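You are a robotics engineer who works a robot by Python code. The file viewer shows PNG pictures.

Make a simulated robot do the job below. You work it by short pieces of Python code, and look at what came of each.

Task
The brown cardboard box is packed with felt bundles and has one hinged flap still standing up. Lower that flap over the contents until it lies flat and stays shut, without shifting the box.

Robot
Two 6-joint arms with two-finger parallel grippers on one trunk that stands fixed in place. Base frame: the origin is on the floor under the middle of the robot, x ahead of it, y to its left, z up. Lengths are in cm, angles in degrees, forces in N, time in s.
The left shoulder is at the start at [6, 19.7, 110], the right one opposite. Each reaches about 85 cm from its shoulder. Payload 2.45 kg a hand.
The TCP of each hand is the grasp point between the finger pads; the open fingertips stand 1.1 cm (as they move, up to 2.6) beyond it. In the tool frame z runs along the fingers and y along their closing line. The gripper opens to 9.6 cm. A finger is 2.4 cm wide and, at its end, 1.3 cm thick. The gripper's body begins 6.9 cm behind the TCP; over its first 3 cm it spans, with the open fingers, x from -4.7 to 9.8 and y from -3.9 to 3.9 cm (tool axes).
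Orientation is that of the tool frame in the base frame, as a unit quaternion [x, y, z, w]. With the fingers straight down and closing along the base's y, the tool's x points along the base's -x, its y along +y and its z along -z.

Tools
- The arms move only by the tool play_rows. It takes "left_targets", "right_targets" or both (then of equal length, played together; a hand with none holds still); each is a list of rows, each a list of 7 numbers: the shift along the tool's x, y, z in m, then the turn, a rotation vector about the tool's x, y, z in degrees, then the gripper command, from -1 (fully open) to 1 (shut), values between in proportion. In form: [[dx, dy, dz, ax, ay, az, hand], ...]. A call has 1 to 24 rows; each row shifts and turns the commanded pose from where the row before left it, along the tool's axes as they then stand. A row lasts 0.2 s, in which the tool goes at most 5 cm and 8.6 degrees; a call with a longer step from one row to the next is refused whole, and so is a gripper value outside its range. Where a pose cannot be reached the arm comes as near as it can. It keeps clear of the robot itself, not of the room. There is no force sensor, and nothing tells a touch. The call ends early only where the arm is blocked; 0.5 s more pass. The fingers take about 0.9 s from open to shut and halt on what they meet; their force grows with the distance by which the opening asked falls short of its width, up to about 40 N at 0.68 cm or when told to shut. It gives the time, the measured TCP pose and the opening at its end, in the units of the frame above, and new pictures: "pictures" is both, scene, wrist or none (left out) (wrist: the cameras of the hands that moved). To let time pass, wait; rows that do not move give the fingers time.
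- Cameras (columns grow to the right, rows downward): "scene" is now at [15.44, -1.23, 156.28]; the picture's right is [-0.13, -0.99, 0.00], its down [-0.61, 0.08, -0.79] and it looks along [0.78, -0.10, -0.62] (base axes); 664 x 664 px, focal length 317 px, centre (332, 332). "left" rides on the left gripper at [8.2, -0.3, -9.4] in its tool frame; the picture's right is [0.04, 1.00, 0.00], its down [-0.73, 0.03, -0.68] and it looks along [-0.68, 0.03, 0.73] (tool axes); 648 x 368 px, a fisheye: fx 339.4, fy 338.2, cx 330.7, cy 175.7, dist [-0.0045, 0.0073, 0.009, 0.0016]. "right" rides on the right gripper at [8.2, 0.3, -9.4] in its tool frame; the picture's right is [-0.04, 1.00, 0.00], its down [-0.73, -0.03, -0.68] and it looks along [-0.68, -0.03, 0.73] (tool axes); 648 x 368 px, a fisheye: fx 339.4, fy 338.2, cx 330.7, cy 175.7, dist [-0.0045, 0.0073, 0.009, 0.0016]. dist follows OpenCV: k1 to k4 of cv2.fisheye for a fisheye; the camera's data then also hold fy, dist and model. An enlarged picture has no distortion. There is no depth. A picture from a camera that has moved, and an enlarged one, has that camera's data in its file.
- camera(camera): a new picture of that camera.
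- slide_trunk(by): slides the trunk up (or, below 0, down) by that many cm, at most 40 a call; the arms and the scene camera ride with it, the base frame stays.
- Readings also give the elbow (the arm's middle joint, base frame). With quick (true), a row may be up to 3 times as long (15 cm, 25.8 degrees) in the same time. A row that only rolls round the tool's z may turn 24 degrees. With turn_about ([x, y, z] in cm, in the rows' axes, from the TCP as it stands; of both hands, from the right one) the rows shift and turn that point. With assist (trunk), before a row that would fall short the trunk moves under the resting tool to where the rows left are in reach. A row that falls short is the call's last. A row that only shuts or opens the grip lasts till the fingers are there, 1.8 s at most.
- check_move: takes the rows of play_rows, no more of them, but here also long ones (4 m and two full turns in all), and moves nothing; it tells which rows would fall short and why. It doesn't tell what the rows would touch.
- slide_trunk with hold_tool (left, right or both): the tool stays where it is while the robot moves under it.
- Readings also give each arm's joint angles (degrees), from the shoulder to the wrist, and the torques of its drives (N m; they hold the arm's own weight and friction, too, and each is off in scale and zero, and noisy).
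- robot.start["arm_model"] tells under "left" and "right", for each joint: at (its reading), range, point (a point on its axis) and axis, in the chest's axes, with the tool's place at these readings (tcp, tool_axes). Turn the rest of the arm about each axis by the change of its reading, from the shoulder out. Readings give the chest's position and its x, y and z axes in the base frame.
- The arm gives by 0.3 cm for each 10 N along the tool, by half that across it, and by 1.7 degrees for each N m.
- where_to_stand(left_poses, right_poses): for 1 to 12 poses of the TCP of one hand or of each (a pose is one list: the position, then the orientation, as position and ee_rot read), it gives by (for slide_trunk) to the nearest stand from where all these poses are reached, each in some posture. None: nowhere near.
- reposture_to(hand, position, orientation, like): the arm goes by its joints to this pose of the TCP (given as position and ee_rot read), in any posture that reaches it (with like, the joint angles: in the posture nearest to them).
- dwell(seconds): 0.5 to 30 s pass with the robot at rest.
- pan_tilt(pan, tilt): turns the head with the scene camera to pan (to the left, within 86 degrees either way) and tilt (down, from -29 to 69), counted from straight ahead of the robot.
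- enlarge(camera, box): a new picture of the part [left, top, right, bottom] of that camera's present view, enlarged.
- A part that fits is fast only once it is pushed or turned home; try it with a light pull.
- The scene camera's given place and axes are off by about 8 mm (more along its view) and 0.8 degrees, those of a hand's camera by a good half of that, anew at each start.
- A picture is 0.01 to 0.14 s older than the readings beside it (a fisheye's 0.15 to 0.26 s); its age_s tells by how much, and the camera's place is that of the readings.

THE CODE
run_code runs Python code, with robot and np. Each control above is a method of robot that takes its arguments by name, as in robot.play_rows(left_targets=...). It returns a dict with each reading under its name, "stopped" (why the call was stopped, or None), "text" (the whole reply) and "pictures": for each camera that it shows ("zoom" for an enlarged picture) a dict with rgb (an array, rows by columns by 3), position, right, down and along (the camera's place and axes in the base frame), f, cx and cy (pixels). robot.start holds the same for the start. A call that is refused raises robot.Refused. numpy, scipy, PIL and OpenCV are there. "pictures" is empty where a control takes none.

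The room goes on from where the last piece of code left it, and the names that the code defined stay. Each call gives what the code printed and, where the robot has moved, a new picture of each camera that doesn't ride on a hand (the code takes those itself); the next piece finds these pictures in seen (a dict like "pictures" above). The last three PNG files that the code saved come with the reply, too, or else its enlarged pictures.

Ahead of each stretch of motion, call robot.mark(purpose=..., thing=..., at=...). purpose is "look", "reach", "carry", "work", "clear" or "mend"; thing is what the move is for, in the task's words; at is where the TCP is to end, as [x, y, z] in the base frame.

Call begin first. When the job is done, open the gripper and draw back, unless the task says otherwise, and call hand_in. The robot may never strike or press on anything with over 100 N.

Request:
begin()

```text
The code runs in /workdir/runs/start0.
t: 0.0
left_position: [42.38, 27.76, 132.06]
left_ee_rot: [0.0, 1.0, -0.001, 0.0]
left_width: 9.58
left_joint angles: [-12.0, 13.7, 0.0, 56.9, -21.3, 112.3, 4.4]
left_joint torques: [-2.89, -8.19, 0.03, -4.01, -0.02, -0.01, 0.01]
left_elbow: [17.12, 28.41, 140.61]
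right_position: [41.24, -14.97, 132.17]
right_ee_rot: [-0.001, 1.0, 0.002, 0.0]
right_width: 9.62
right_joint angles: [-29.3, 16.8, 0.0, 61.8, -18.4, 110.4, 24.1]
right_joint torques: [-4.19, -7.27, -0.11, -5.56, 0.02, -0.01, 0.03]
right_elbow: [17.39, -24.53, 141.31]
trunk travel left (down, up): [-57.5, 1.5]
chest position: [0.05, 0.02, 109.82]
chest axes: [[1.0, 0.0, -0.0005], [0.0, 1.0, 0.0], [0.0005, 0.0, 1.0]]
head pan, tilt: [-7.5, 38.2]
at 0 s; pictures: scene
```

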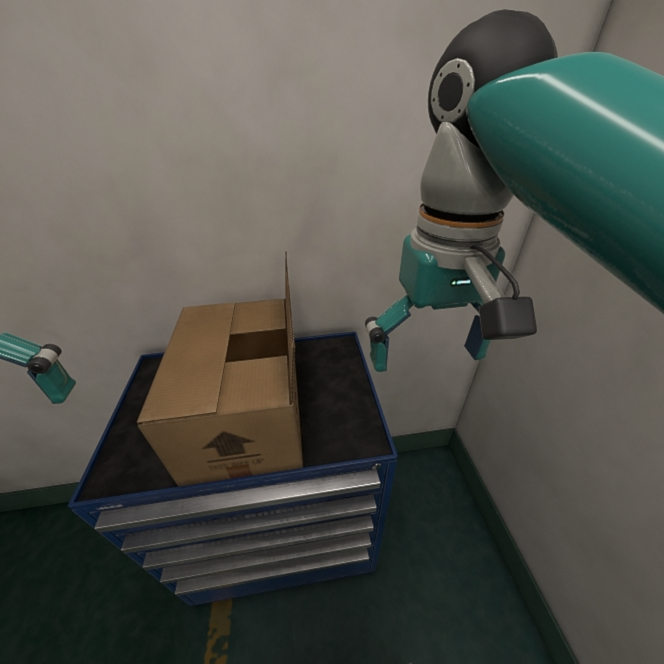

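```python
import json
from PIL import Image
print(robot.start.keys())
for k,v in robot.start.items():
    if k not in('pictures','text'): print(k, v)
s=robot.start['pictures']['scene']
print({k:v for k,v in s.items() if k!='rgb'})
z=robot.enlarge(camera='scene',box=[120,230,380,490])
print({k:v for k,v in z['pictures']['zoom'].items() if k!='rgb'}, z['pictures']['zoom']['rgb'].shape)
Z0=z['pictures']['zoom']
Image.fromarray(Z0['rgb']).save('z0.png')
L=robot.camera(camera='left'); R=robot.camera(camera='right')
L0=L['pictures']['left'];R0=R['pictures']['right']
Image.fromarray(L0['rgb']).save('l0.png');Image.fromarray(R0['rgb']).save('r0.png')
print({k:v for k,v in L0.items() if k!='rgb'})
print({k:v for k,v in R0.items() if k!='rgb'})
```

```text
dict_keys(['stopped', 'text', 't', 'left_position', 'left_ee_rot', 'left_width', 'left_joint angles', 'left_joint torques', 'left_elbow', 'right_position', 'right_ee_rot', 'right_width', 'right_joint angles', 'right_joint torques', 'right_elbow', 'trunk travel left (down, up)', 'chest position', 'chest axes', 'head pan, tilt', 'pictures', 'arm_model'])
stopped None
t 0.0
left_position [42.38, 27.76, 132.06]
left_ee_rot [0.0, 1.0, -0.001, 0.0]
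left_width 9.58
left_joint angles [-12.0, 13.7, 0.0, 56.9, -21.3, 112.3, 4.4]
left_joint torques [-2.89, -8.19, 0.03, -4.01, -0.02, -0.01, 0.01]
left_elbow [17.12, 28.41, 140.61]
right_position [41.24, -14.97, 132.17]
right_ee_rot [-0.001, 1.0, 0.002, 0.0]
right_width 9.62
right_joint angles [-29.3, 16.8, 0.0, 61.8, -18.4, 110.4, 24.1]
right_joint torques [-4.19, -7.27, -0.11, -5.56, 0.02, -0.01, 0.03]
right_elbow [17.39, -24.53, 141.31]
trunk travel left (down, up) [-57.5, 1.5]
chest position [0.05, 0.02, 109.82]
chest axes [[1.0, 0.0, -0.0005], [0.0, 1.0, 0.0], [0.0005, 0.0, 1.0]]
head pan, tilt [-7.5, 38.2]
arm_model {'left': {'at': [-12.0, 13.68, 0.0, 56.95, -21.25, 112.27, 4.37], 'range': [[-129.0, 129.0], [-84.0, 118.0], [0.0, 0.0], [2.0, 147.0], [-164.0, 164.0], [-115.0, 115.0], [-172.0, 172.0]], 'point': [[5.95, 14.3, -14.7], [5.95, 19.72, 0.15], [8.26, 22.6, 9.49], [17.05, 28.37, 30.74], [24.31, 29.1, 37.26], [42.21, 27.73, 44.62], [42.21, 27.73, 37.62]], 'axis': [[-0.0005, 0.3429, 0.9394], [0.208, 0.9189, -0.3353], [0.0, 0.0, 0.0], [0.208, 0.9189, -0.3353], [-0.9226, 0.0704, -0.3793], [0.0761, 0.9971, 0.0001], [-0.0004, -0.0001, 1.0]], 'slides': [False, False, False, False, False, False, False], 'tcp': [42.22, 27.74, 22.46], 'tool_axes': [[-1.0, -0.0001, -0.0004], [-0.0001, 1.0, 0.0001], [0.0004, 0.0001, -1.0]]}, 'right': {'at': [-29.26, 16.8, 0.0, 61.82, -18.44, 110.37, 24.11], 'range': [[-129.0, 129.0], [-84.0, 118.0], [0.0, 0.0], [2.0, 147.0], [-164.0, 164.0], [-115.0, 115.0], [-172.0, 172.0]], 'point': [[5.95, -14.3, -14.7], [5.95, -19.72, 0.15], [8.47, -21.68, 9.67], [17.34, -24.35, 31.49], [24.53, -22.38, 37.84], [41.11, -14.96, 44.63], [41.12, -14.94, 37.63]], 'axis': [[0.0005, 0.3429, -0.9394], [-0.489, 0.8195, 0.2989], [0.0, 0.0, 0.0], [-0.489, 0.8195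, 0.2989], [0.8551, 0.3825, 0.35], [-0.4093, 0.9124, 0.0027], [0.0008, 0.0033, -1.0]], 'slides': [False, False, False, False, False, False, False], 'tcp': [41.13, -14.89, 22.47], 'tool_axes': [[-1.0, -0.0009, -0.0008], [-0.0009, 1.0, 0.0033], [0.0008, 0.0033, -1.0]]}}
{'position': array([ 15.44,  -1.23, 156.28]), 'right': array([-1.304e-01, -9.915e-01,  1.000e-04]), 'down': array([-0.6137,  0.0807, -0.7854]), 'along': array([ 0.7787, -0.1025, -0.619 ]), 'f': 316.7, 'cx': 332.0, 'cy': 332.0, 'age_s': 0.025}
{'position': array([ 15.44,  -1.23, 156.28]), 'right': array([-1.304e-01, -9.915e-01,  1.000e-04]), 'down': array([-0.6137,  0.0807, -0.7854]), 'along': array([ 0.7787, -0.1025, -0.619 ]), 'f': 808.8, 'cx': 541.4, 'cy': 260.5, 'age_s': 0.025} (664, 664, 3)
{'position': array([ 34.37,  27.51, 141.48]), 'right': array([-4.170e-02,  9.991e-01,  8.000e-04]), 'down': array([0.7334, 0.0301, 0.6791]), 'along': array([ 0.6785,  0.0289, -0.734 ]), 'f': 339.4, 'cx': 330.7, 'cy': 175.7, 'fy': 338.2, 'dist': array([-0.0045,  0.0073,  0.009 ,  0.0016]), 'model': 'fisheye', 'age_s': 0.203}
{'position': array([ 33.11, -14.59, 141.54]), 'right': array([0.0382, 0.9992, 0.0036]), 'down': array([ 0.7338, -0.0306,  0.6786]), 'along': array([ 0.6782, -0.0233, -0.7345]), 'f': 339.4, 'cx': 330.7, 'cy': 175.7, 'fy': 338.2, 'dist': array([-0.0045,  0.0073,  0.009 ,  0.0016]), 'model': 'fisheye', 'age_s': 0.231}
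at 0 s; pictures: z0.png, l0.png, r0.png
```

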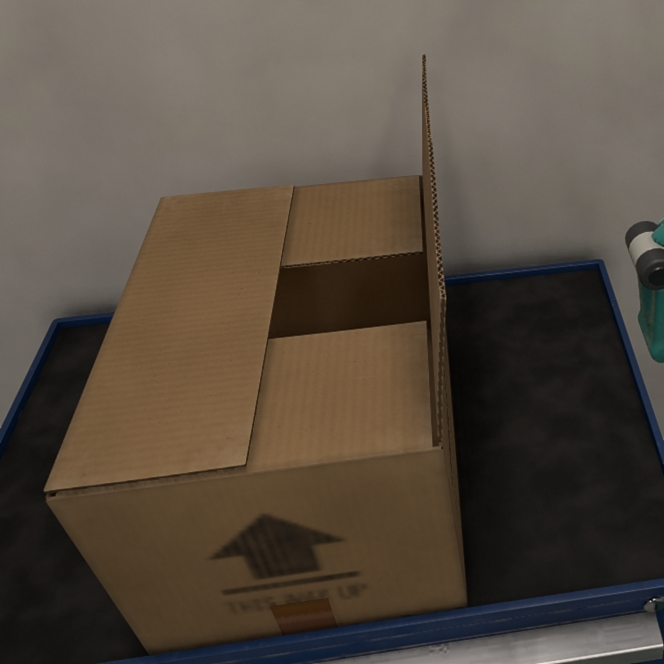

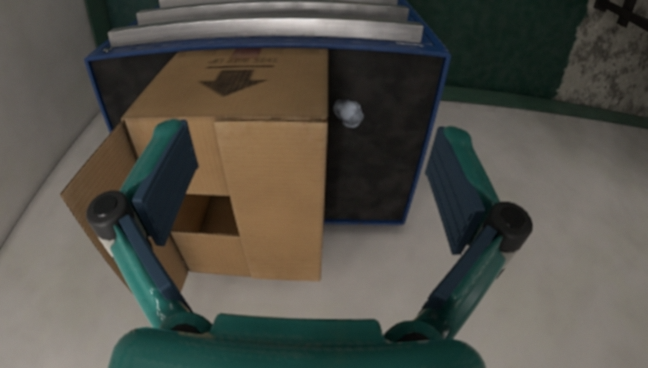

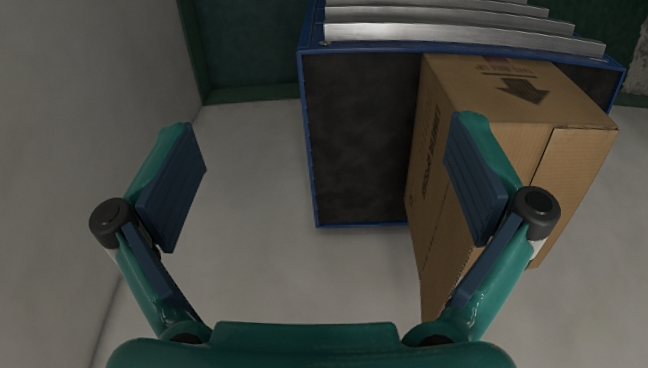

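```python
zl=robot.enlarge(camera='left',box=[40,20,380,330])['pictures']['zoom']
zr=robot.enlarge(camera='right',box=[370,30,648,368])['pictures']['zoom']
Image.fromarray(zl['rgb']).save('zl.png');Image.fromarray(zr['rgb']).save('zr.png')
for p in (zl,zr): print({k:v for k,v in p.items() if k!='rgb'},p['rgb'].shape)
```

```text
{'position': array([ 34.37,  27.51, 141.48]), 'right': array([-4.170e-02,  9.991e-01,  8.000e-04]), 'down': array([0.7334, 0.0301, 0.6791]), 'along': array([ 0.6785,  0.0289, -0.734 ]), 'f': 455.7, 'cx': 576.0, 'cy': 325.5, 'age_s': 0.203} (648, 648, 3)
{'position': array([ 33.11, -14.59, 141.54]), 'right': array([0.0382, 0.9992, 0.0036]), 'down': array([ 0.7338, -0.0306,  0.6786]), 'along': array([ 0.6782, -0.0233, -0.7345]), 'f': 398.5, 'cx': -11.7, 'cy': 267.9, 'age_s': 0.231} (648, 648, 3)
at 0 s; pictures: zl.png, zr.png
```

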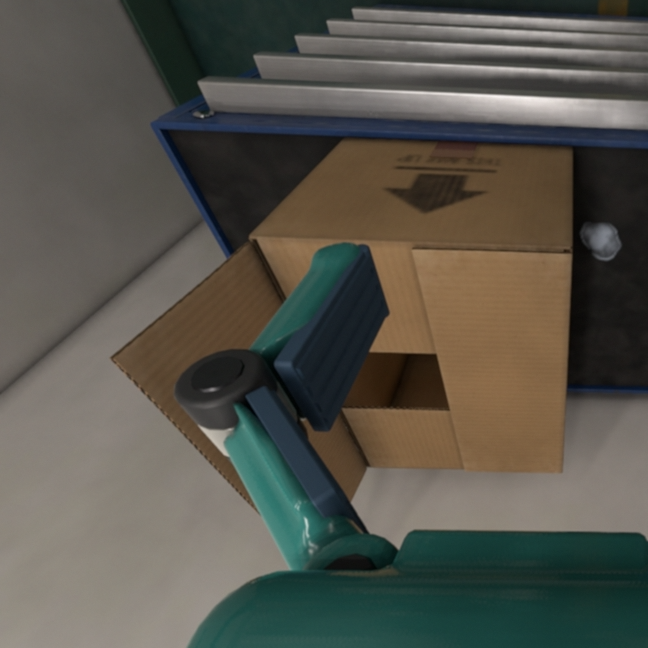

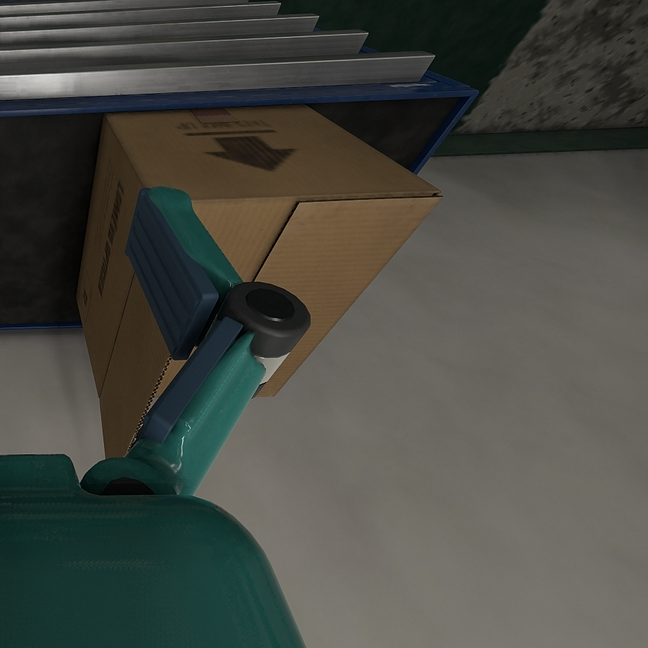

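```python
def ray(p,u,v):
    d=p['along']+p['right']*(u-p['cx'])/p['f']+p['down']*(v-p['cy'])/p.get('fy',p['f'])
    return np.array(p['position'],float),d/np.linalg.norm(d)
def tri(*obs):
    A=np.zeros((3,3));b=np.zeros(3);rs=[ray(*o) for o in obs]
    for o,d in rs:
        M=np.eye(3)-np.outer(d,d);A+=M;b+=M@o
    X=np.linalg.solve(A,b)
    return X.round(2),[round(float(np.linalg.norm(np.cross(X-o,d))),2) for o,d in rs]
def proj(p,X):
    d=np.array(X,float)-p['position'];z=d@p['along']
    return (p['cx']+p['f']*(d@p['right'])/z, p['cy']+p.get('fy',p['f'])*(d@p['down'])/z)
def onz(p,u,v,z):
    o,d=ray(p,u,v);return (o+d*(z-o[2])/d[2]).round(2)
print('near left top',tri((Z0,45,491),(zl,572,251),(zr,442,196)))
print('near mid (left flap tip)',tri((Z0,246,464),(zl,412,249),(zr,298,202)))
print('far left top',tri((Z0,162,197),(zl,562,472),(zr,273,396)))
print('far mid',tri((Z0,294,186),(zl,464,469)))
print('near right top',tri((Z0,443,447),(zl,250,238)))
print('far right top',tri((Z0,422,176),(zl,368,466),(zr,99,399)))
print('flap near tip',tri((Z0,444,295),(zl,111,358)))
print('gap near',tri((Z0,269,339),(zl,436,354)))
print('gap far',tri((Z0,281,266),(zl,449,409)))
print('cab near right',tri((s,397,455),(zl,152,124)))
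print('cab near left',tri((s,69,504),(zr,479,92)))
print('box bottom near right',tri((Z0,467,606),(zl,343,139),(zr,105,113)))
```

```text
near left top (array([ 55.29,  28.43, 108.75]), [1.12, 0.7, 0.43])
near mid (left flap tip) (array([ 55.64,  14.92, 108.74]), [0.89, 0.66, 0.25])
far left top (array([ 91.37,  28.3 , 109.26]), [0.94, 0.31, 0.67])
far mid (array([ 89.35,  15.1 , 110.24]), [0.11, 0.11])
near right top (array([ 55.8 ,   0.93, 107.76]), [0.59, 0.59])
far right top (array([ 92.44,   1.42, 108.6 ]), [0.56, 0.18, 0.52])
flap near tip (array([ 55.91,  -0.16, 122.13]), [0.17, 0.17])
gap near (array([ 67.52,  14.96, 109.59]), [0.57, 0.57])
gap far (array([ 76.49,  14.98, 109.96]), [0.29, 0.29])
cab near right (array([ 55.76, -22.73,  84.34]), [0.3, 0.3])
cab near left (array([54.18, 51.48, 85.06]), [0.94, 0.94])
box bottom near right (array([55.42,  0.7 , 86.05]), [0.98, 0.78, 0.37])
at 0 s; pictures: none, as the robot has not moved
```

```python
def zoom(cam,box,name=None):
    p=robot.enlarge(camera=cam,box=box)['pictures']['zoom']
    if name: Image.fromarray(p['rgb']).save(name)
    return p
Za=zoom('scene',[205,325,315,435],'a.png')
Zb=zoom('scene',[205,245,315,355],'b.png')
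Zc=zoom('scene',[125,385,235,495],'c.png')
```

```text
at 0 s; pictures: a.png, b.png, c.png
```

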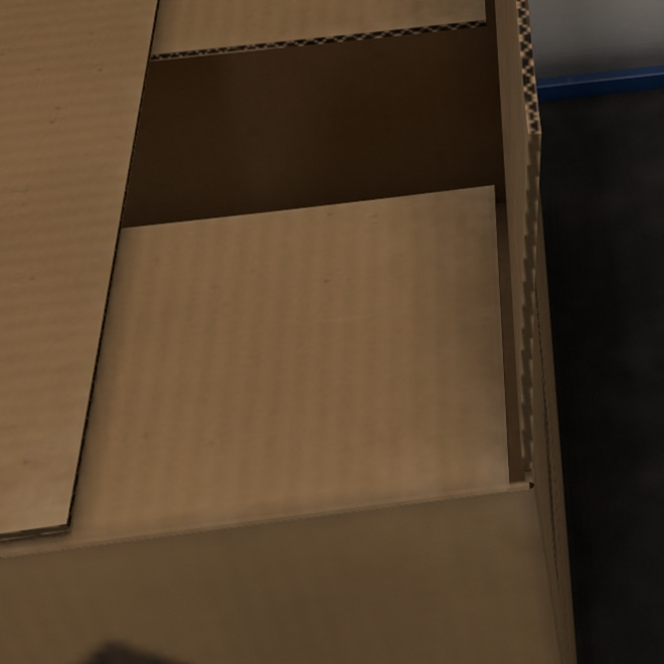

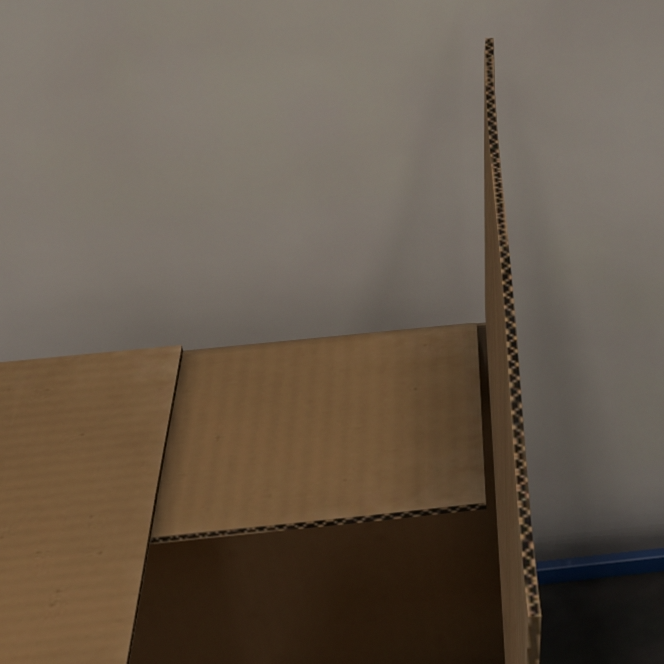

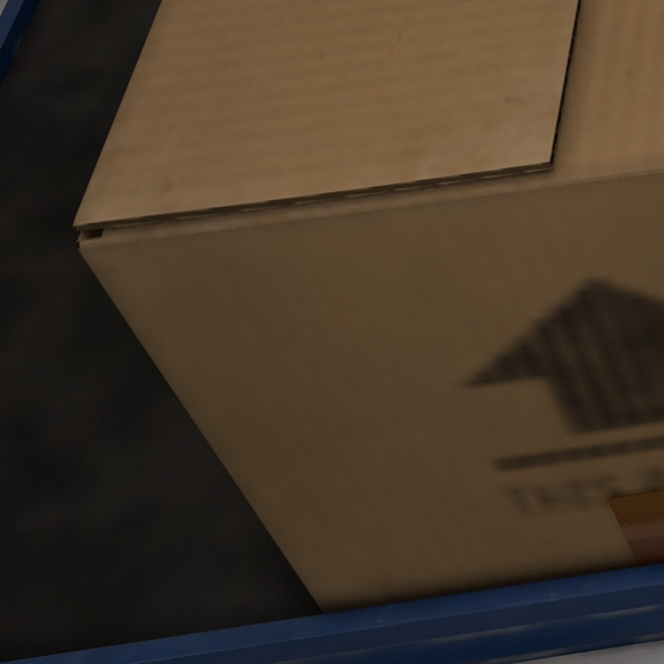

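```python
La=zoom('left',[50,105,160,215],'a.png')
Lb=zoom('left',[160,180,270,290],'b.png')
Lc=zoom('left',[200,30,380,160],'c.png')
```

```text
at 0 s; pictures: a.png, b.png, c.png
```

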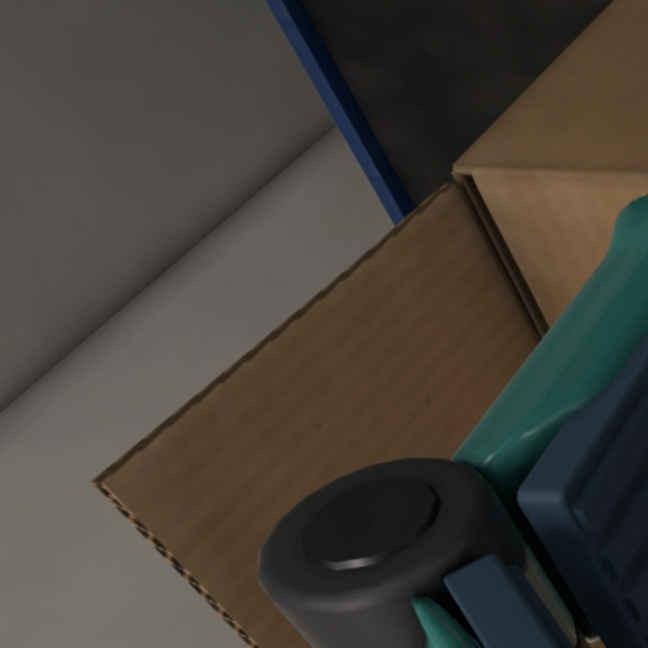

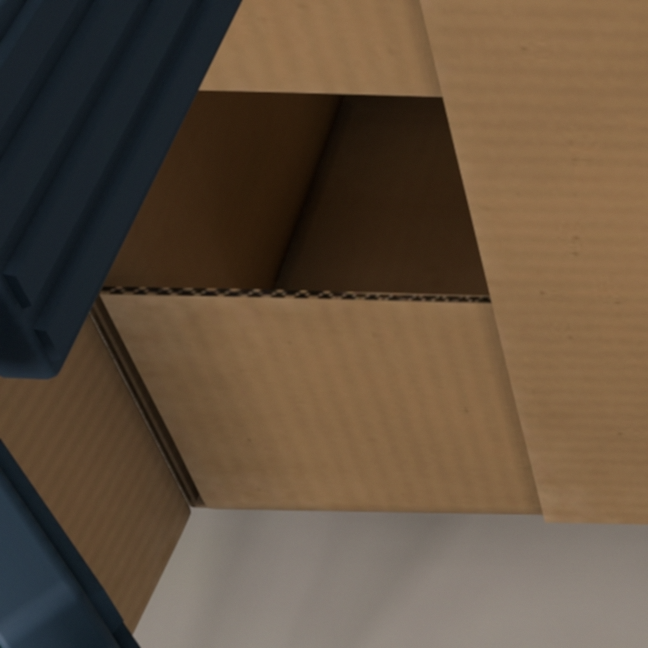

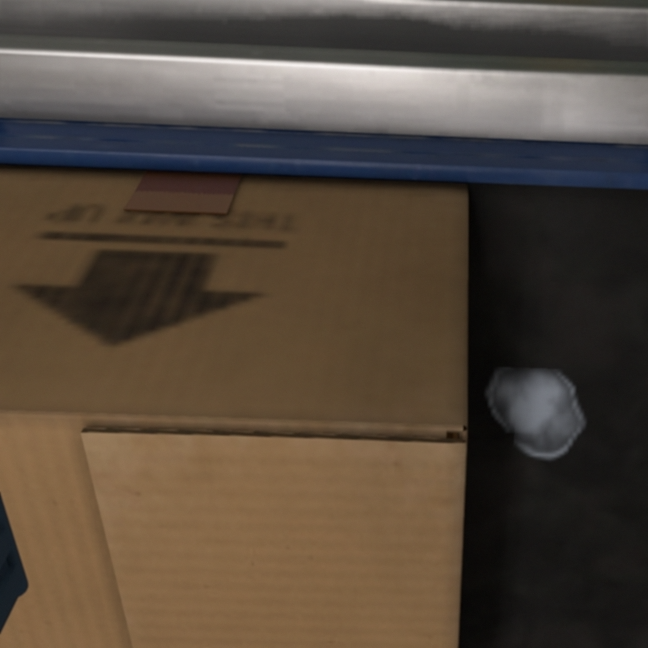

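```python
Ra=zoom('right',[530,90,640,200],'a.png')
Rb=zoom('right',[395,215,545,340],'b.png')
Rc=zoom('right',[400,30,510,140],'c.png')
```

```text
at 0 s; pictures: a.png, b.png, c.png
```

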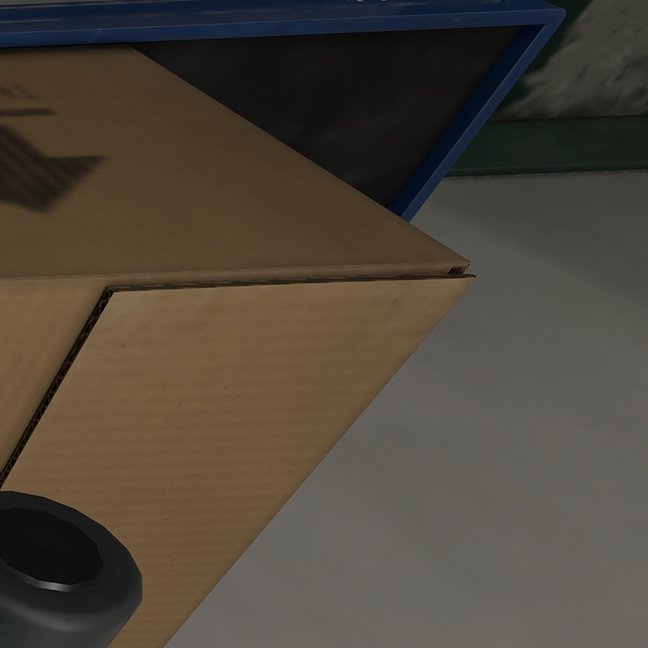

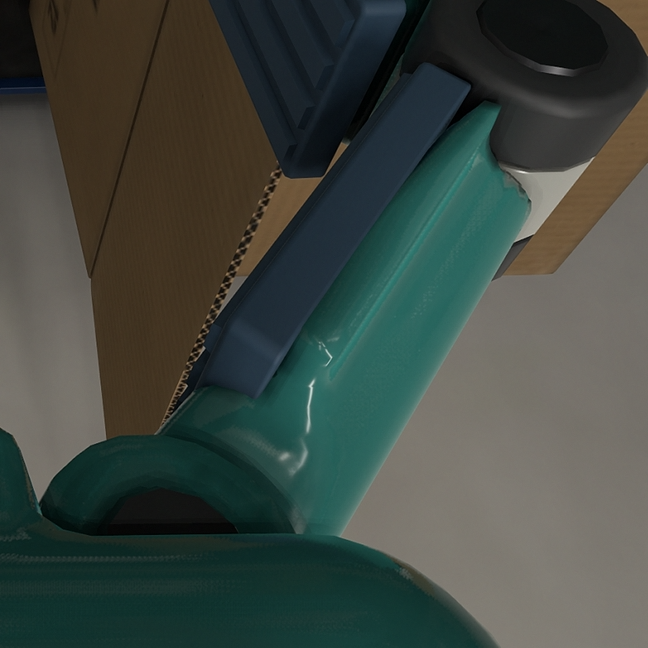

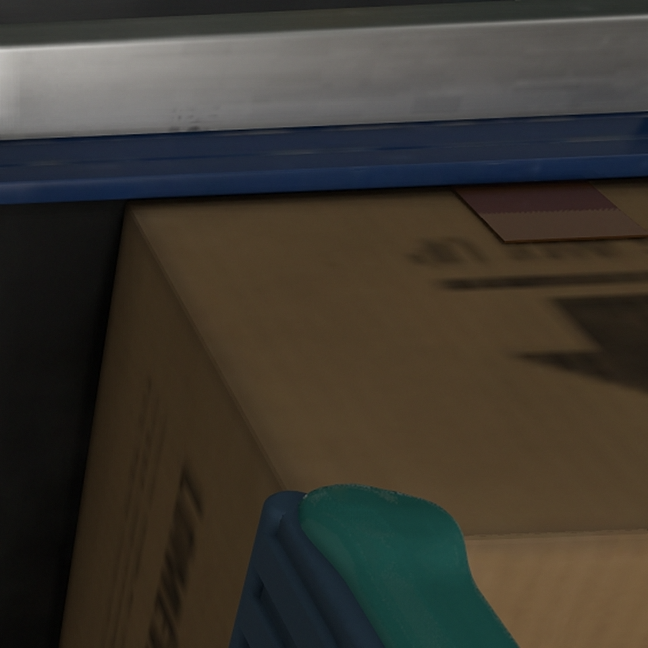

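```python
from scipy.optimize import least_squares
from scipy.spatial.transform import Rotation as Rot
# params: near-right corner x0,y0, top z (top surface of the shut flap), yaw, W, Ln, flap len, flap angle, hinge inset, drop
def model(q):
    x0,y0,zt,yaw,W,Ln,Fl,ang,th=q[:9]
    ex=np.array([np.cos(yaw),np.sin(yaw),0]);ey=np.array([-np.sin(yaw),np.cos(yaw),0]);ez=np.array([0,0,1.])
    O=np.array([x0,y0,zt]);P=lambda a,b,c:O+a*ex+b*ey+c*ez
    m={'nl':P(0,W,0),'nm':P(0,W-Fl,0),'fl':P(Ln,W,0),'fm':P(Ln,W-Fl,0),
       'nr':P(-0.15,0,-2*th),'fr':P(Ln,0,-1.5*th),
       'tn':P(0,th/2+(Fl-th/2)*np.cos(ang),-th/2+(Fl-th/2)*np.sin(ang)),
       'tf':P(Ln,th/2+(Fl-th/2)*np.cos(ang),-th/2+(Fl-th/2)*np.sin(ang))}
    for i,k in enumerate(free): m[k]=q[9+3*i:12+3*i]
    return m
free=['tapeR','tapeL','arrow','cabR','cabL','inF']
obs=[('nl','s',Zc,74,226),('nm','s',Zc,551,162),('nm','s',Za,68,524),('fm','s',Zb,181,346),('fl','s',Z0,162,197),('nr','s',Za,534,489),('tn','s',Za,534,133),('tf','s',Zb,489,38),
('nl','l',Lc,466,443),('nm','l',Lc,81,432),('fm','l',Lb,545,521),('fl','l',zl,562,472),('nr','l',La,453,168),('tn','l',La,96,482),
('nl','r',Ra,476,277),('nm','r',Ra,113,292),('fl','r',Rb,553,273),('fr','r',Rb,89,277),
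('tapeR','s',Z0,329,597),('tapeR','l',Lc,125,211),('tapeR','r',Rc,505,242),
('tapeL','s',Zc,609,497),('tapeL','l',Lc,228,214),('tapeL','r',zr,232,121),
('arrow','s',Zc,596,277),('arrow','l',Lc,116,346),('arrow','r',Ra,47,212),
('cabR','s',s,397,455),('cabR','l',zl,152,124),('cabL','s',s,69,504),('cabL','r',Ra,565,11),
('inF','s',Zb,485,503),('inF','l',Lb,101,293)]
def adj(p,e):
    Rm=Rot.from_rotvec(e[3:]).as_matrix();c=dict(p);c['position']=p['position']+e[:3]
    for k in('right','down','along'):c[k]=Rm@p[k]
    return c
q0=np.r_[55.5,1,109,0,27.5,36,13.7,1.62,0.4, 55,12,88, 55,17,88, 55,14,102, 55,-22,85, 55,51,85, 77,2,108]
n=len(q0)
sig={'s':(0.7,np.radians(0.55)),'l':(0.35,np.radians(0.3)),'r':(0.35,np.radians(0.3))}
def res(x):
    m=model(x[:n]);E={k:x[n+6*i:n+6*i+6] for i,k in enumerate('slr')};r=[]
    for k,c,p,u,v in obs:
        o,d=ray(adj(p,E[c]),u,v);w=m[k]-o
        r+=list(np.cross(w,d)/(0.3 if k in('cabR','cabL','arrow','fr','nr') else 0.12))
    for k in E: r+=list(E[k][:3]/sig[k][0])+list(E[k][3:]/sig[k][1])
    r.append((x[8]-0.4)/0.1)
    return np.array(r)
sol=least_squares(res,np.r_[q0,np.zeros(18)])
x=sol.x;print(x[:9].round(3),np.degrees(x[[3,7]]),sol.cost)
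C=np.linalg.inv(sol.jac.T@sol.jac);print(np.sqrt(np.diag(C))[:9].round(3))
for i,k in enumerate('slr'):print(k,x[n+6*i:n+6*i+3].round(2),np.degrees(x[n+6*i+3:n+6*i+6]).round(2))
for k,v in model(x[:n]).items():print(k,v.round(2))
print([(o[0],o[1],round(float(np.linalg.norm(r)),1)) for o,r in zip(obs,sol.fun[:3*len(obs)].reshape(-1,3))])
```

```text
[5.61400e+01 7.52000e-01 1.08664e+02 2.00000e-03 2.76920e+01 3.70930e+01
 1.37520e+01 1.67900e+00 3.01000e-01] [ 0.11638129 96.20846798] 17.864858902676247
[0.435 0.344 0.53  0.004 0.403 0.531 0.187 0.016 0.075]
s [ 1.62 -0.49 -0.74] [ 0.95 -0.05 -0.76]
l [-0.59  0.22  0.33] [ 0.16 -0.13  0.13]
r [ 0.18 -0.09 -0.15] [-0.    0.03 -0.18]
nl [ 56.08  28.44 108.66]
nm [ 56.11  14.69 108.66]
fl [ 93.18  28.52 108.66]
fm [ 93.2   14.77 108.66]
nr [ 55.99   0.75 108.06]
fr [ 93.23   0.83 108.21]
tn [ 56.14  -0.57 122.04]
tf [ 93.24  -0.49 122.04]
tapeR [55.71 12.18 90.72]
tapeL [56.12 16.94 89.7 ]
arrow [ 55.71  14.7  103.33]
cabR [ 55.45 -21.74  85.56]
cabL [54.64 49.84 86.77]
inF [ 79.79   1.55 108.17]
[('nl', 's', 1.1), ('nm', 's', 0.3), ('nm', 's', 0.3), ('fm', 's', 0.5), ('fl', 's', 1.0), ('nr', 's', 0.7), ('tn', 's', 0.5), ('tf', 's', 1.2), ('nl', 'l', 0.1), ('nm', 'l', 0.6), ('fm', 'l', 0.2), ('fl', 'l', 1.1), ('nr', 'l', 0.5), ('tn', 'l', 0.3), ('nl', 'r', 0.5), ('nm', 'r', 0.5), ('fl', 'r', 0.5), ('fr', 'r', 0.1), ('tapeR', 's', 1.3), ('tapeR', 'l', 0.6), ('tapeR', 'r', 0.9), ('tapeL', 's', 1.8), ('tapeL', 'l', 0.7), ('tapeL', 'r', 1.4), ('arrow', 's', 0.5), ('arrow', 'l', 0.3), ('arrow', 'r', 0.4), ('cabR', 's', 0.4), ('cabR', 'l', 0.4), ('cabL', 's', 0.1), ('cabL', 'r', 0.1), ('inF', 's', 0.1), ('inF', 'l', 0.1)]
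at 0 s; pictures: none, as the robot has not moved
```

```python
E0={k:x[n+6*i:n+6*i+6].copy() for i,k in enumerate('slr')}; Q0=x[:n].copy()
HY,HZ,TH=0.95,108.5,0.35
Rdown=Rot.from_quat([0,1,0,0])
def ori(side,fwd,yaw=0):
    return Rot.from_euler('z',yaw,degrees=True)*Rot.from_euler('x',side,degrees=True)*Rot.from_euler('y',-fwd,degrees=True)*Rdown
TIPZ=2.6
corners=np.array([[a,b,TIPZ] for a in(-1.1,1.1) for b in(-1.2,1.2)])
def pose_at(phi,r=10.3,X=68,gap=0,R=None):
    if R is None:
        t=np.clip(phi/96,0,1.2);R=ori(20+18*t,22)
    a=np.radians(phi);u=np.array([0,np.cos(a),np.sin(a)]);nn=np.array([0,-np.sin(a),np.cos(a)])
    c=R.apply(corners);mid=c.mean(0);off=-((c-mid)@nn).min()
    tip=np.array([X,HY,HZ])+r*u+(TH/2+off+gap)*nn
    return tip-mid,R
def rows_from(p0,R0,poses,g):
    rows=[];p,R=np.array(p0,float),R0
    for i,(p1,R1) in enumerate(poses):
        gi=g[i] if hasattr(g,'__len__') else g
        rows.append([*(R.inv().apply(p1-p)/100),*np.degrees((R.inv()*R1).as_rotvec()),gi]);p,R=p1,R1
    return [[float(v) for v in r] for r in rows]
def ease(N):
    t=np.arange(1,N+1)/N;return 0.75*(3*t**2-2*t**3)+0.25*t
def line(p0,R0,p1,R1,N):
    rv=(R0.inv()*R1).as_rotvec()
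    return [(np.array(p0)+(np.array(p1)-p0)*t,R0*Rot.from_rotvec(rv*t)) for t in ease(N)]
st=robot.start;p0=np.array(st['right_position']);R0_=Rot.from_quat(st['right_ee_rot'])
for X in (68,66):
    pre=pose_at(96,X=X,gap=2.5)
    path=line(p0,R0_,*pre,10)+[pose_at(a,X=X) for a in np.linspace(96,-3,12)]
    print(X,[(p.round(1),R.as_matrix()[:,2].round(2)) for p,R in (pre,path[15],path[-1])])
    print(robot.check_move(right_targets=rows_from(p0,R0_,path,1))['text'])
    for p,R in path[10:]:
        w=p-22.2*R.as_matrix()[:,2];print(round(np.linalg.norm(w-[6,-19.7,110]),1),end=' ')
    print()
    for i in (10,15,21):
        p,R=path[i];print('cam',(p+R.apply([8.2,0,-9.4])).round(1),[(p+R.apply([a,b,-6.9])).round(1) for a in(-4.7,9.8) for b in(-3.9,3.9)])
```

```text
68 [(array([ 67. ,  -5.5, 120.2]), array([ 0.37,  0.57, -0.73])), (array([ 67. ,   5.5, 119.2]), array([ 0.37,  0.46, -0.81])), (array([ 67. ,  10.5, 111.2]), array([ 0.37,  0.32, -0.87]))]
every row is in reach
59.2 59.7 60.2 60.6 60.9 61.2 61.3 61.4 61.4 61.4 61.4 61.1 
cam [ 55.9  -6.5 124.9] [array([ 68.8, -11.1, 124.5]), array([ 68.8,  -5. , 129.3]), array([ 55.4,  -7.8, 120.2]), array([ 55.4,  -1.6, 125. ])]
cam [ 55.9   2.7 124.1] [array([ 68.8,  -1.9, 124.4]), array([ 68.8,   4.8, 128.2]), array([ 55.4,   0.7, 119.7]), array([ 55.4,   7.5, 123.5])]
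cam [ 55.9   8.5 116.6] [array([ 68.8,   4. , 117.6]), array([ 68.8,  11.3, 120.2]), array([ 55.4,   5.9, 112.5]), array([ 55.4,  13.2, 115.1])]
66 [(array([ 65. ,  -5.5, 120.2]), array([ 0.37,  0.57, -0.73])), (array([ 65. ,   5.5, 119.2]), array([ 0.37,  0.46, -0.81])), (array([ 65. ,  10.5, 111.2]), array([ 0.37,  0.32, -0.87]))]
every row is in reach
57.5 58.0 58.4 58.8 59.2 59.4 59.6 59.7 59.7 59.7 59.7 59.4 
cam [ 53.9  -6.5 124.9] [array([ 66.8, -11.1, 124.5]), array([ 66.8,  -5. , 129.3]), array([ 53.4,  -7.8, 120.2]), array([ 53.4,  -1.6, 125. ])]
cam [ 53.9   2.7 124.1] [array([ 66.8,  -1.9, 124.4]), array([ 66.8,   4.8, 128.2]), array([ 53.4,   0.7, 119.7]), array([ 53.4,   7.5, 123.5])]
cam [ 53.9   8.5 116.6] [array([ 66.8,   4. , 117.6]), array([ 66.8,  11.3, 120.2]), array([ 53.4,   5.9, 112.5]), array([ 53.4,  13.2, 115.1])]
at 0 s; pictures: scene
```

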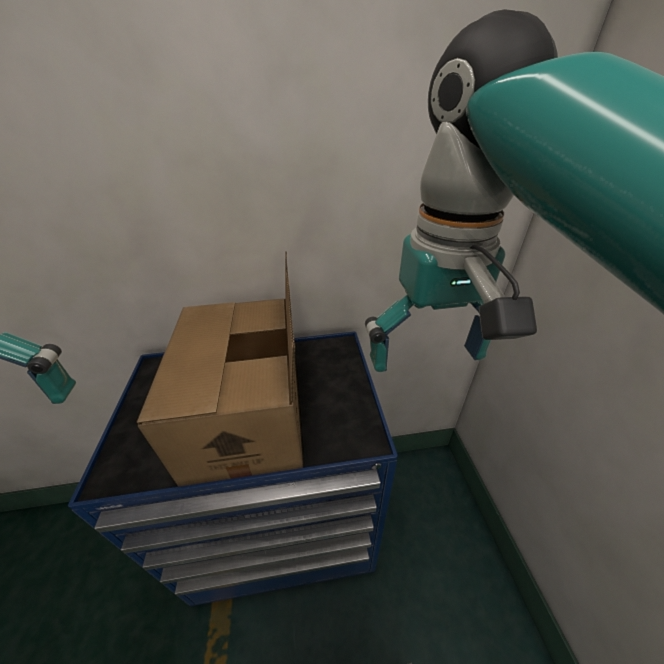

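```python
X=66
pre=pose_at(96,X=X,gap=2.5)
robot.mark(purpose='reach',thing='standing flap of the cardboard box',at=[float(v) for v in pre[0].round(1)])
path=line(p0,R0_,*pre,10)
r=robot.play_rows(right_targets=rows_from(p0,R0_,path,[-0.6,-0.2,0.2,0.6,1,1,1,1,1,1]),pictures='wrist')
print(r['text']);cmd=pre;print(pre[0],pre[1].as_quat())
R1=r['pictures']['right'];Image.fromarray(R1['rgb']).save('a.png');r1=r
```

```text
t: 3.1
left_position: [42.4, 27.78, 132.01]
left_ee_rot: [0.0, 1.0, -0.001, -0.001]
left_width: 9.58
left_joint angles: [-11.9, 13.7, 0.0, 57.0, -21.2, 112.2, 4.3]
left_joint torques: [-2.77, -8.09, 0.01, -3.94, -0.02, 0.0, 0.02]
left_elbow: [17.12, 28.41, 140.61]
right_position: [64.73, -5.46, 120.61]
right_ee_rot: [0.061, 0.928, 0.321, 0.179]
right_width: 0.03
right_joint angles: [-12.0, 36.6, 0.0, 60.6, 13.9, 57.8, 10.6]
right_joint torques: [-6.79, -14.01, -0.03, -6.92, 0.65, -0.56, 0.08]
right_elbow: [27.85, -23.79, 134.9]
right joints allow a turn about the tool's z of: [160.0, -180.0]
trunk travel left (down, up): [-57.5, 1.5]
chest position: [0.06, 0.02, 109.82]
chest axes: [[1.0, 0.0, -0.0005], [0.0, 1.0, 0.0], [0.0005, 0.0, 1.0]]
head pan, tilt: [-7.5, 38.2]
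[ 65.02602286  -5.50039987 120.23440281] [0.06212133 0.92814674 0.31958655 0.18041345]
at 3 s; pictures: scene, a.png
```

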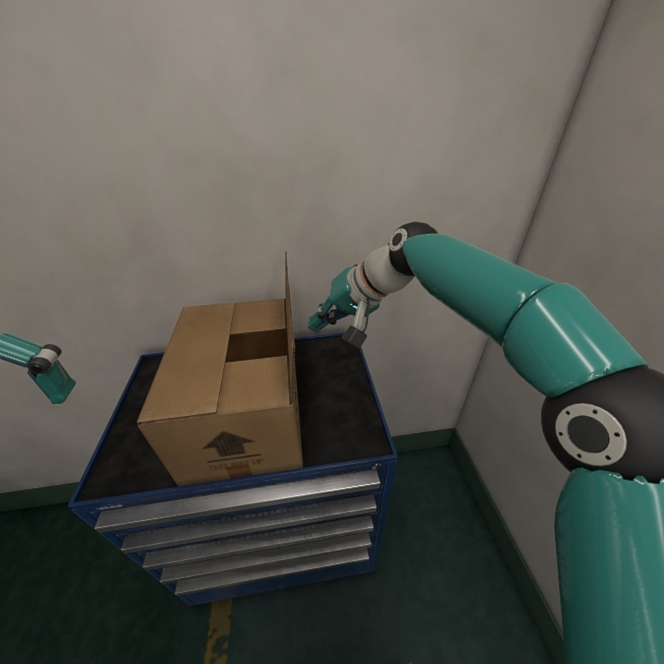

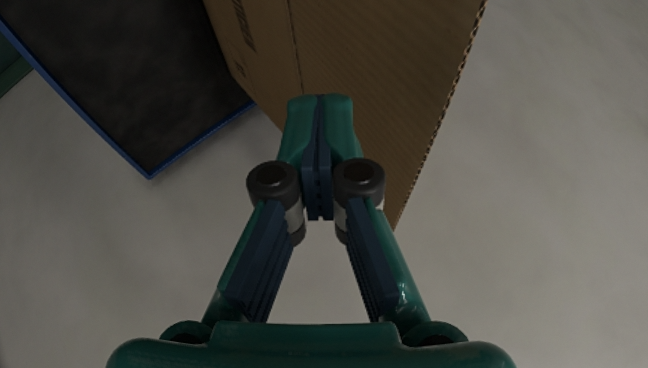

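```python
import cv2
def draw(p,pts,name,E=None):
    c=adj(p,E) if E is not None else p
    im=np.ascontiguousarray(p['rgb'].copy())
    for a,b in pts:
        A=proj(c,a);B=proj(c,b)
        cv2.line(im,tuple(int(round(v)) for v in A),tuple(int(round(v)) for v in B),(255,0,0),1)
    Image.fromarray(im).save(name)
S1=zoom('scene',[270,260,380,370])
Rz=zoom('right',[200,0,520,320])
print({k:v for k,v in Rz.items() if k!='rgb'})
pm=np.array(r1['right_position']);Rm=Rot.from_quat(r1['right_ee_rot'])
cc=[pm+Rm.apply([a,b,2.6]) for a,b in((-1.2,-1.3),(1.2,-1.3),(1.2,1.3),(-1.2,1.3))]
tipl=[(cc[i],cc[(i+1)%4]) for i in range(4)]
m=model(Q0)
draw(S1,tipl+[(m['tn'],m['tf'])],'a.png',E0['s'])
draw(Rz,tipl+[(m['tn']*0.9+m['tf']*0.1,m['tf']),(m['fr'],m['tf']),(m['fr'],m['nr']*0.9+m['fr']*0.1)],'b.png')
Image.fromarray(Rz['rgb']).save('c.png')
```

```text
{'position': array([ 53.63,  -8.7 , 125.15]), 'right': array([0.0363, 0.7775, 0.6278]), 'down': array([ 0.4278, -0.5799,  0.6934]), 'along': array([ 0.9031,  0.2435, -0.3536]), 'f': 557.6, 'cx': 254.9, 'cy': 361.6, 'age_s': 0.25}
at 3 s; pictures: a.png, b.png, c.png
```

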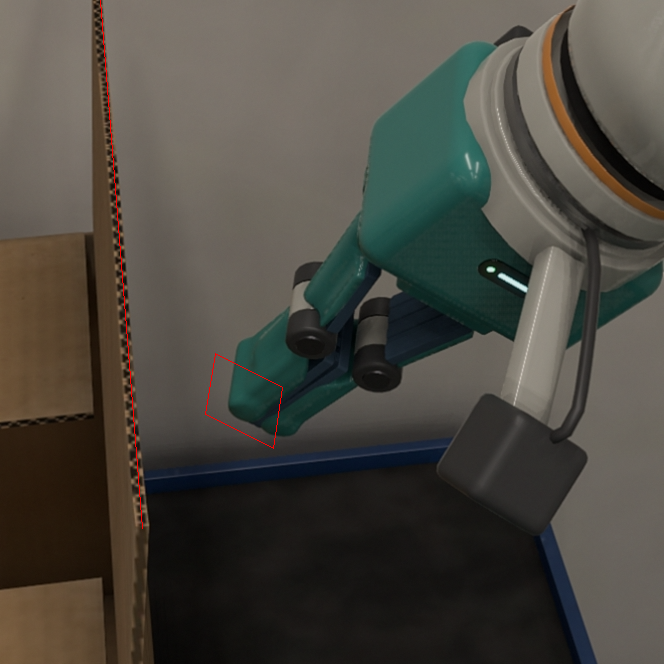

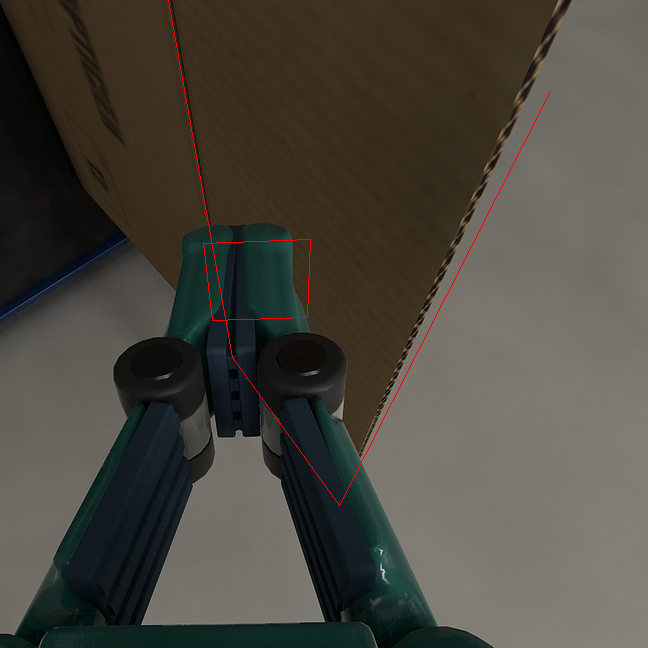

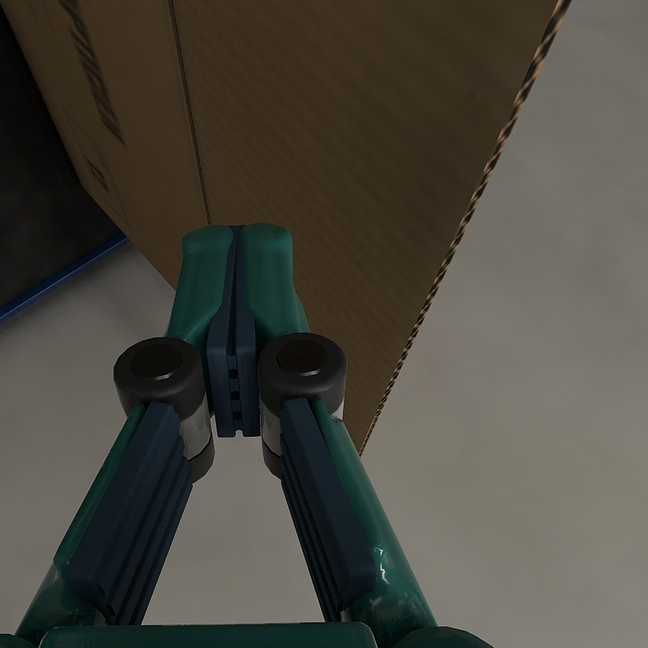

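```python
Lz=zoom('left',[70,100,580,368],'a.png')
S2=zoom('scene',[0,310,110,420],'b.png')
print(Lz['rgb'].shape)
Image.fromarray(s['rgb'][290:380,350:440]).resize((720,720),Image.BICUBIC).save('c.png')
```

```text
(648, 648, 3)
at 3 s; pictures: a.png, b.png, c.png
```

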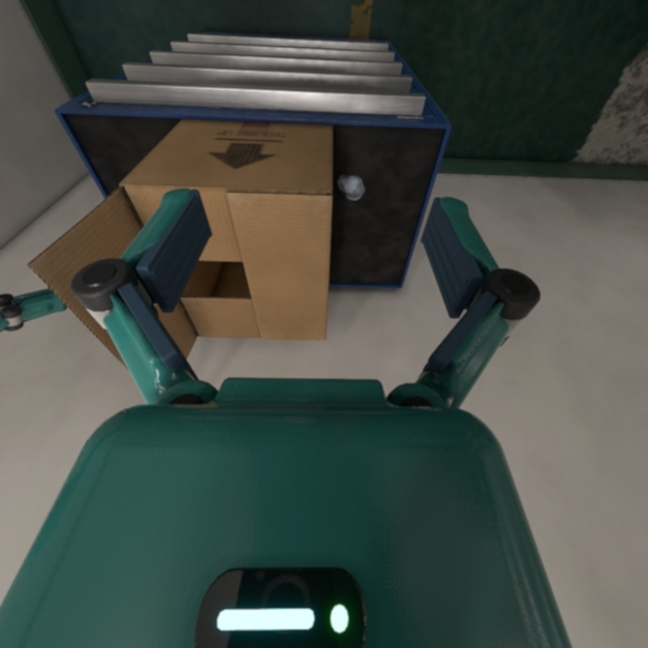

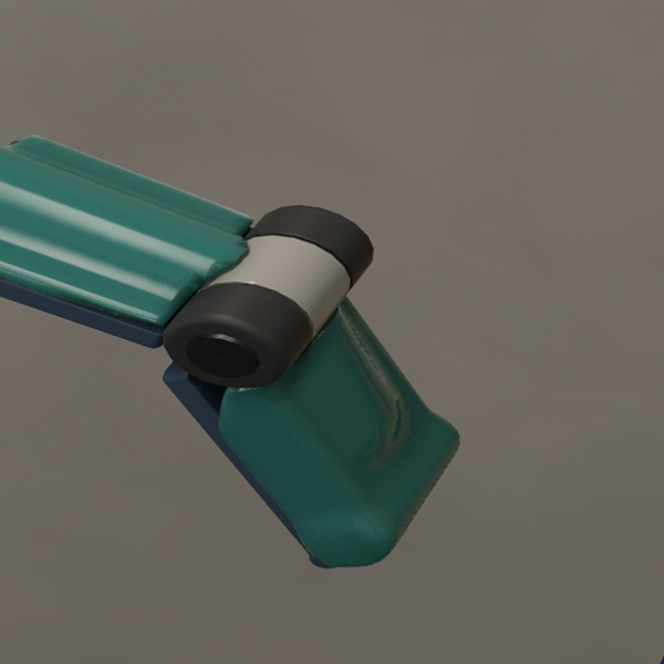

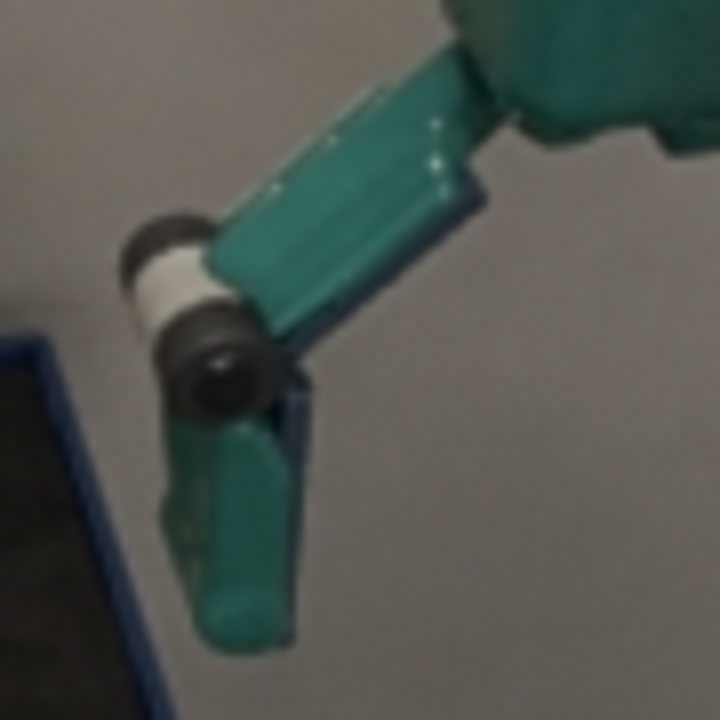

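```python
def ray(p,u,v):
    a=(u-p['cx'])/p['f'];b=(v-p['cy'])/p.get('fy',p['f'])
    if p.get('model')=='fisheye':
        td=np.hypot(a,b);t=td;k=p['dist']
        for _ in range(20): t=td/(1+k[0]*t**2+k[1]*t**4+k[2]*t**6+k[3]*t**8)
        sc=np.tan(t)/max(td,1e-9);a*=sc;b*=sc
    d=p['along']+p['right']*a+p['down']*b
    return np.array(p['position'],float),d/np.linalg.norm(d)
def adjc(p,e):  # errors in the camera's own frame
    B=np.c_[p['right'],p['down'],p['along']]
    return adj(p,np.r_[B@e[:3],B@e[3:]])
PL=(np.array(st['left_position']),Rot.from_quat(st['left_ee_rot']))
PL1=(np.array(r1['left_position']),Rot.from_quat(r1['left_ee_rot']))
PR0=(p0,R0_);PR1=(pm,Rm)
hobs=[('o',-1,PL1,'l',Lz,98,276),('o',1,PL1,'l',Lz,516,285),('o',-1,PL,'l',La,372,521),
('o',1,PR0,'r',Rb,543,33),('o',-1,PR0,'r',R0,108,213),('o',1,PR0,'r',R0,538,202),
('o',-1,PL1,'s',S2,222,356),('o',1,PR0,'s',s,377.75,337.75),
('c',-1,PR1,'r',Rz,156,358),('c',1,PR1,'r',Rz,301,355),('c',1,PR1,'s',S1,313,347),('c',-1,PR1,'s',S1,377,378),
('t',0,PR1,'r',Rz,238,226),('t',0,PR1,'s',S1,264,428)]
lobs=[('nr','fr','r',Rz,171,0),('nr','fr','r',Rz,209,222),('tn','tf','r',Rz,566,0),('tn','tf','r',Rz,365,447)]
def res2(x):
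    m=model(x[:n]);E={k:x[n+6*i:n+6*i+6] for i,k in enumerate('slr')};r=[]
    xk,yc,zc,zo,xt,zt=x[n+18:]
    for k,c,p,u,v in obs:
        o,d=ray(adjc(p,E[c]),u,v);w=m[k]-o
        r+=list(np.cross(w,d)/(0.3 if k in('cabR','cabL','arrow','fr','nr','tapeL','tapeR') else 0.12))
    for k,sg,(P,R),c,p,u,v in hobs:
        loc={'o':[xk,sg*(yc+4.8),zo],'c':[xk,sg*yc,zc],'t':[xt,0,zt]}[k]
        o,d=ray(adjc(p,E[c]),u,v);r+=list(np.cross(P+R.apply(loc)-o,d)/(0.15 if c=='s' else 0.06))
    for a,b,c,p,u,v in lobs:
        o,d=ray(adjc(p,E[c]),u,v);nn=np.cross(m[b]-m[a],d);r.append((m[a]-o)@nn/np.linalg.norm(nn)/(0.25 if a=='nr' else 0.12))
    r+=list(E['s'][:3]/[0.6,0.6,1.2])+list(E['s'][3:]/np.radians(0.6))
    for k in 'lr': r+=list(E[k][:3]/[0.35,0.35,0.6])+list(E[k][3:]/np.radians(0.35))
    r+=[(x[8]-0.4)/0.1,(xt-1.1)/0.1,(zt-2.5)/0.2]
    return np.array(r)
sol=least_squares(res2,np.r_[Q0,np.zeros(18),1.8,1.3,-2,-3.4,1.1,2.5])
x=sol.x;np.set_printoptions(suppress=True);print(x[:9].round(3),np.degrees(x[[3,7]]),sol.cost,x[n+18:].round(2))
C=np.linalg.inv(sol.jac.T@sol.jac);print(np.sqrt(np.diag(C))[:9].round(3))
for i,k in enumerate('slr'):print(k,x[n+6*i:n+6*i+3].round(2),np.degrees(x[n+6*i+3:n+6*i+6]).round(2))
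for k,v in model(x[:n]).items():print(k,v.round(2))
N=len(obs)+len(hobs)
print([(o[0],round(float(np.linalg.norm(r)),1)) for o,r in zip(obs+hobs,sol.fun[:3*N].reshape(-1,3))],sol.fun[3*N:3*N+4].round(1))
E1={k:x[n+6*i:n+6*i+6].copy() for i,k in enumerate('slr')}; Q1=x[:n].copy()
```

```text
[ 56.588   1.231 108.591   0.002  27.602  36.945  13.686   1.683   0.331] [ 0.13789104 96.43301368] 23.822779010846748 [ 1.29  1.24 -2.24 -3.85  1.14  2.39]
[0.202 0.16  0.179 0.003 0.18  0.241 0.09  0.012 0.071]
s [ 0.14 -0.48  2.51] [-0.11 -0.36  1.5 ]
l [ 0.59  0.04 -0.06] [-0.17  0.22  0.03]
r [0.39 0.4  0.61] [ 0.17 -0.13  0.1 ]
nl [ 56.52  28.83 108.59]
nm [ 56.55  15.15 108.59]
fl [ 93.47  28.92 108.59]
fm [ 93.5   15.24 108.59]
nr [ 56.44   1.23 107.93]
fr [ 93.53   1.32 108.09]
tn [ 56.59  -0.12 121.86]
tf [ 93.54  -0.03 121.86]
tapeR [56.17 12.68 90.66]
tapeL [56.56 17.43 89.68]
arrow [ 56.17  15.17 103.24]
cabR [ 55.79 -20.88  85.75]
cabL [55.22 50.64 86.47]
inF [ 80.1    2.08 108.07]
[('nl', 0.8), ('nm', 0.3), ('nm', 0.2), ('fm', 0.8), ('fl', 0.4), ('nr', 0.8), ('tn', 0.5), ('tf', 0.7), ('nl', 0.1), ('nm', 0.7), ('fm', 0.1), ('fl', 1.1), ('nr', 0.5), ('tn', 0.3), ('nl', 0.3), ('nm', 0.5), ('fl', 0.3), ('fr', 0.1), ('tapeR', 0.3), ('tapeR', 0.3), ('tapeR', 0.3), ('tapeL', 1.0), ('tapeL', 0.4), ('tapeL', 0.8), ('arrow', 0.5), ('arrow', 0.3), ('arrow', 0.4), ('cabR', 0.1), ('cabR', 0.1), ('cabL', 0.5), ('cabL', 0.5), ('inF', 0.2), ('inF', 0.2), ('o', 0.6), ('o', 0.1), ('o', 0.5), ('o', 1.4), ('o', 2.1), ('o', 0.7), ('o', 0.2), ('o', 1.4), ('c', 1.1), ('c', 1.9), ('c', 0.4), ('c', 1.2), ('t', 0.8), ('t', 1.2)] [-0.1  0.1  0.1 -0.9]
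at 3 s; pictures: none, as the robot has not moved
```

```python
HY,HZ,TH=1.4,108.42,0.35
TIPZ=2.5
corners=np.array([[a,b,TIPZ] for a in(-1.1,1.1) for b in(-1.2,1.2)])
N=16
end=2.0
a0=96+np.degrees(2.9/10.3)
path=[]
for t in ease(N):
    a=a0+(end-a0)*t
    path.append(pose_at(a,X=X) if a<=96 else pose_at(96,X=X,gap=np.radians(a-96)*10.3))
rows=rows_from(*cmd,path,1)
print(np.array([p for p,R in path]).round(1))
robot.mark(purpose='work',thing='standing flap of the cardboard box',at=[float(v) for v in path[-1][0].round(1)])
r=robot.play_rows(right_targets=rows,pictures='wrist');print(r['text']);cmd=path[-1];r2=r
Image.fromarray(r['pictures']['right']['rgb']).save('a.png')
S3=zoom('scene',[130,290,330,490],'b.png')
L3=zoom('left',[100,80,350,300],'c.png')
```

```text
[[ 65.1  -4.9 120.1]
 [ 65.1  -4.1 120.2]
 [ 65.1  -3.1 120.3]
 [ 65.1  -1.8 120.5]
 [ 65.1  -0.3 120.7]
 [ 65.1   1.4 120.6]
 [ 65.1   3.2 120.3]
 [ 65.1   4.9 119.6]
 [ 65.1   6.5 118.7]
 [ 65.1   7.9 117.5]
 [ 65.1   9.  116.2]
 [ 65.1   9.8 114.9]
 [ 65.1  10.3 113.9]
 [ 65.1  10.6 113. ]
 [ 65.1  10.8 112.3]
 [ 65.1  10.9 111.9]]
t: 6.5
left_position: [42.39, 27.73, 132.15]
left_ee_rot: [0.0, 1.0, -0.001, -0.001]
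left_width: 9.58
left_joint angles: [-11.9, 13.7, 0.0, 57.0, -21.2, 112.2, 4.3]
left_joint torques: [-2.87, -8.17, 0.01, -3.96, 0.01, 0.02, 0.01]
left_elbow: [17.12, 28.41, 140.61]
right_position: [65.02, 10.9, 111.9]
right_ee_rot: [0.035, 0.966, 0.172, 0.188]
right_width: 0.03
right_joint angles: [-30.1, 56.8, 0.0, 46.9, -12.7, 57.4, 35.4]
right_joint torques: [-6.65, -17.25, 0.02, -6.89, 0.05, -0.78, 0.06]
right_elbow: [31.82, -11.12, 129.43]
right joints allow a turn about the tool's z of: [130.0, -200.0]
trunk travel left (down, up): [-57.5, 1.5]
chest position: [0.08, 0.04, 109.82]
chest axes: [[1.0, 0.0, -0.0008], [0.0, 1.0, -0.0002], [0.0008, 0.0002, 1.0]]
head pan, tilt: [-7.5, 38.2]
at 7 s; pictures: scene, a.png, b.png, c.png
```

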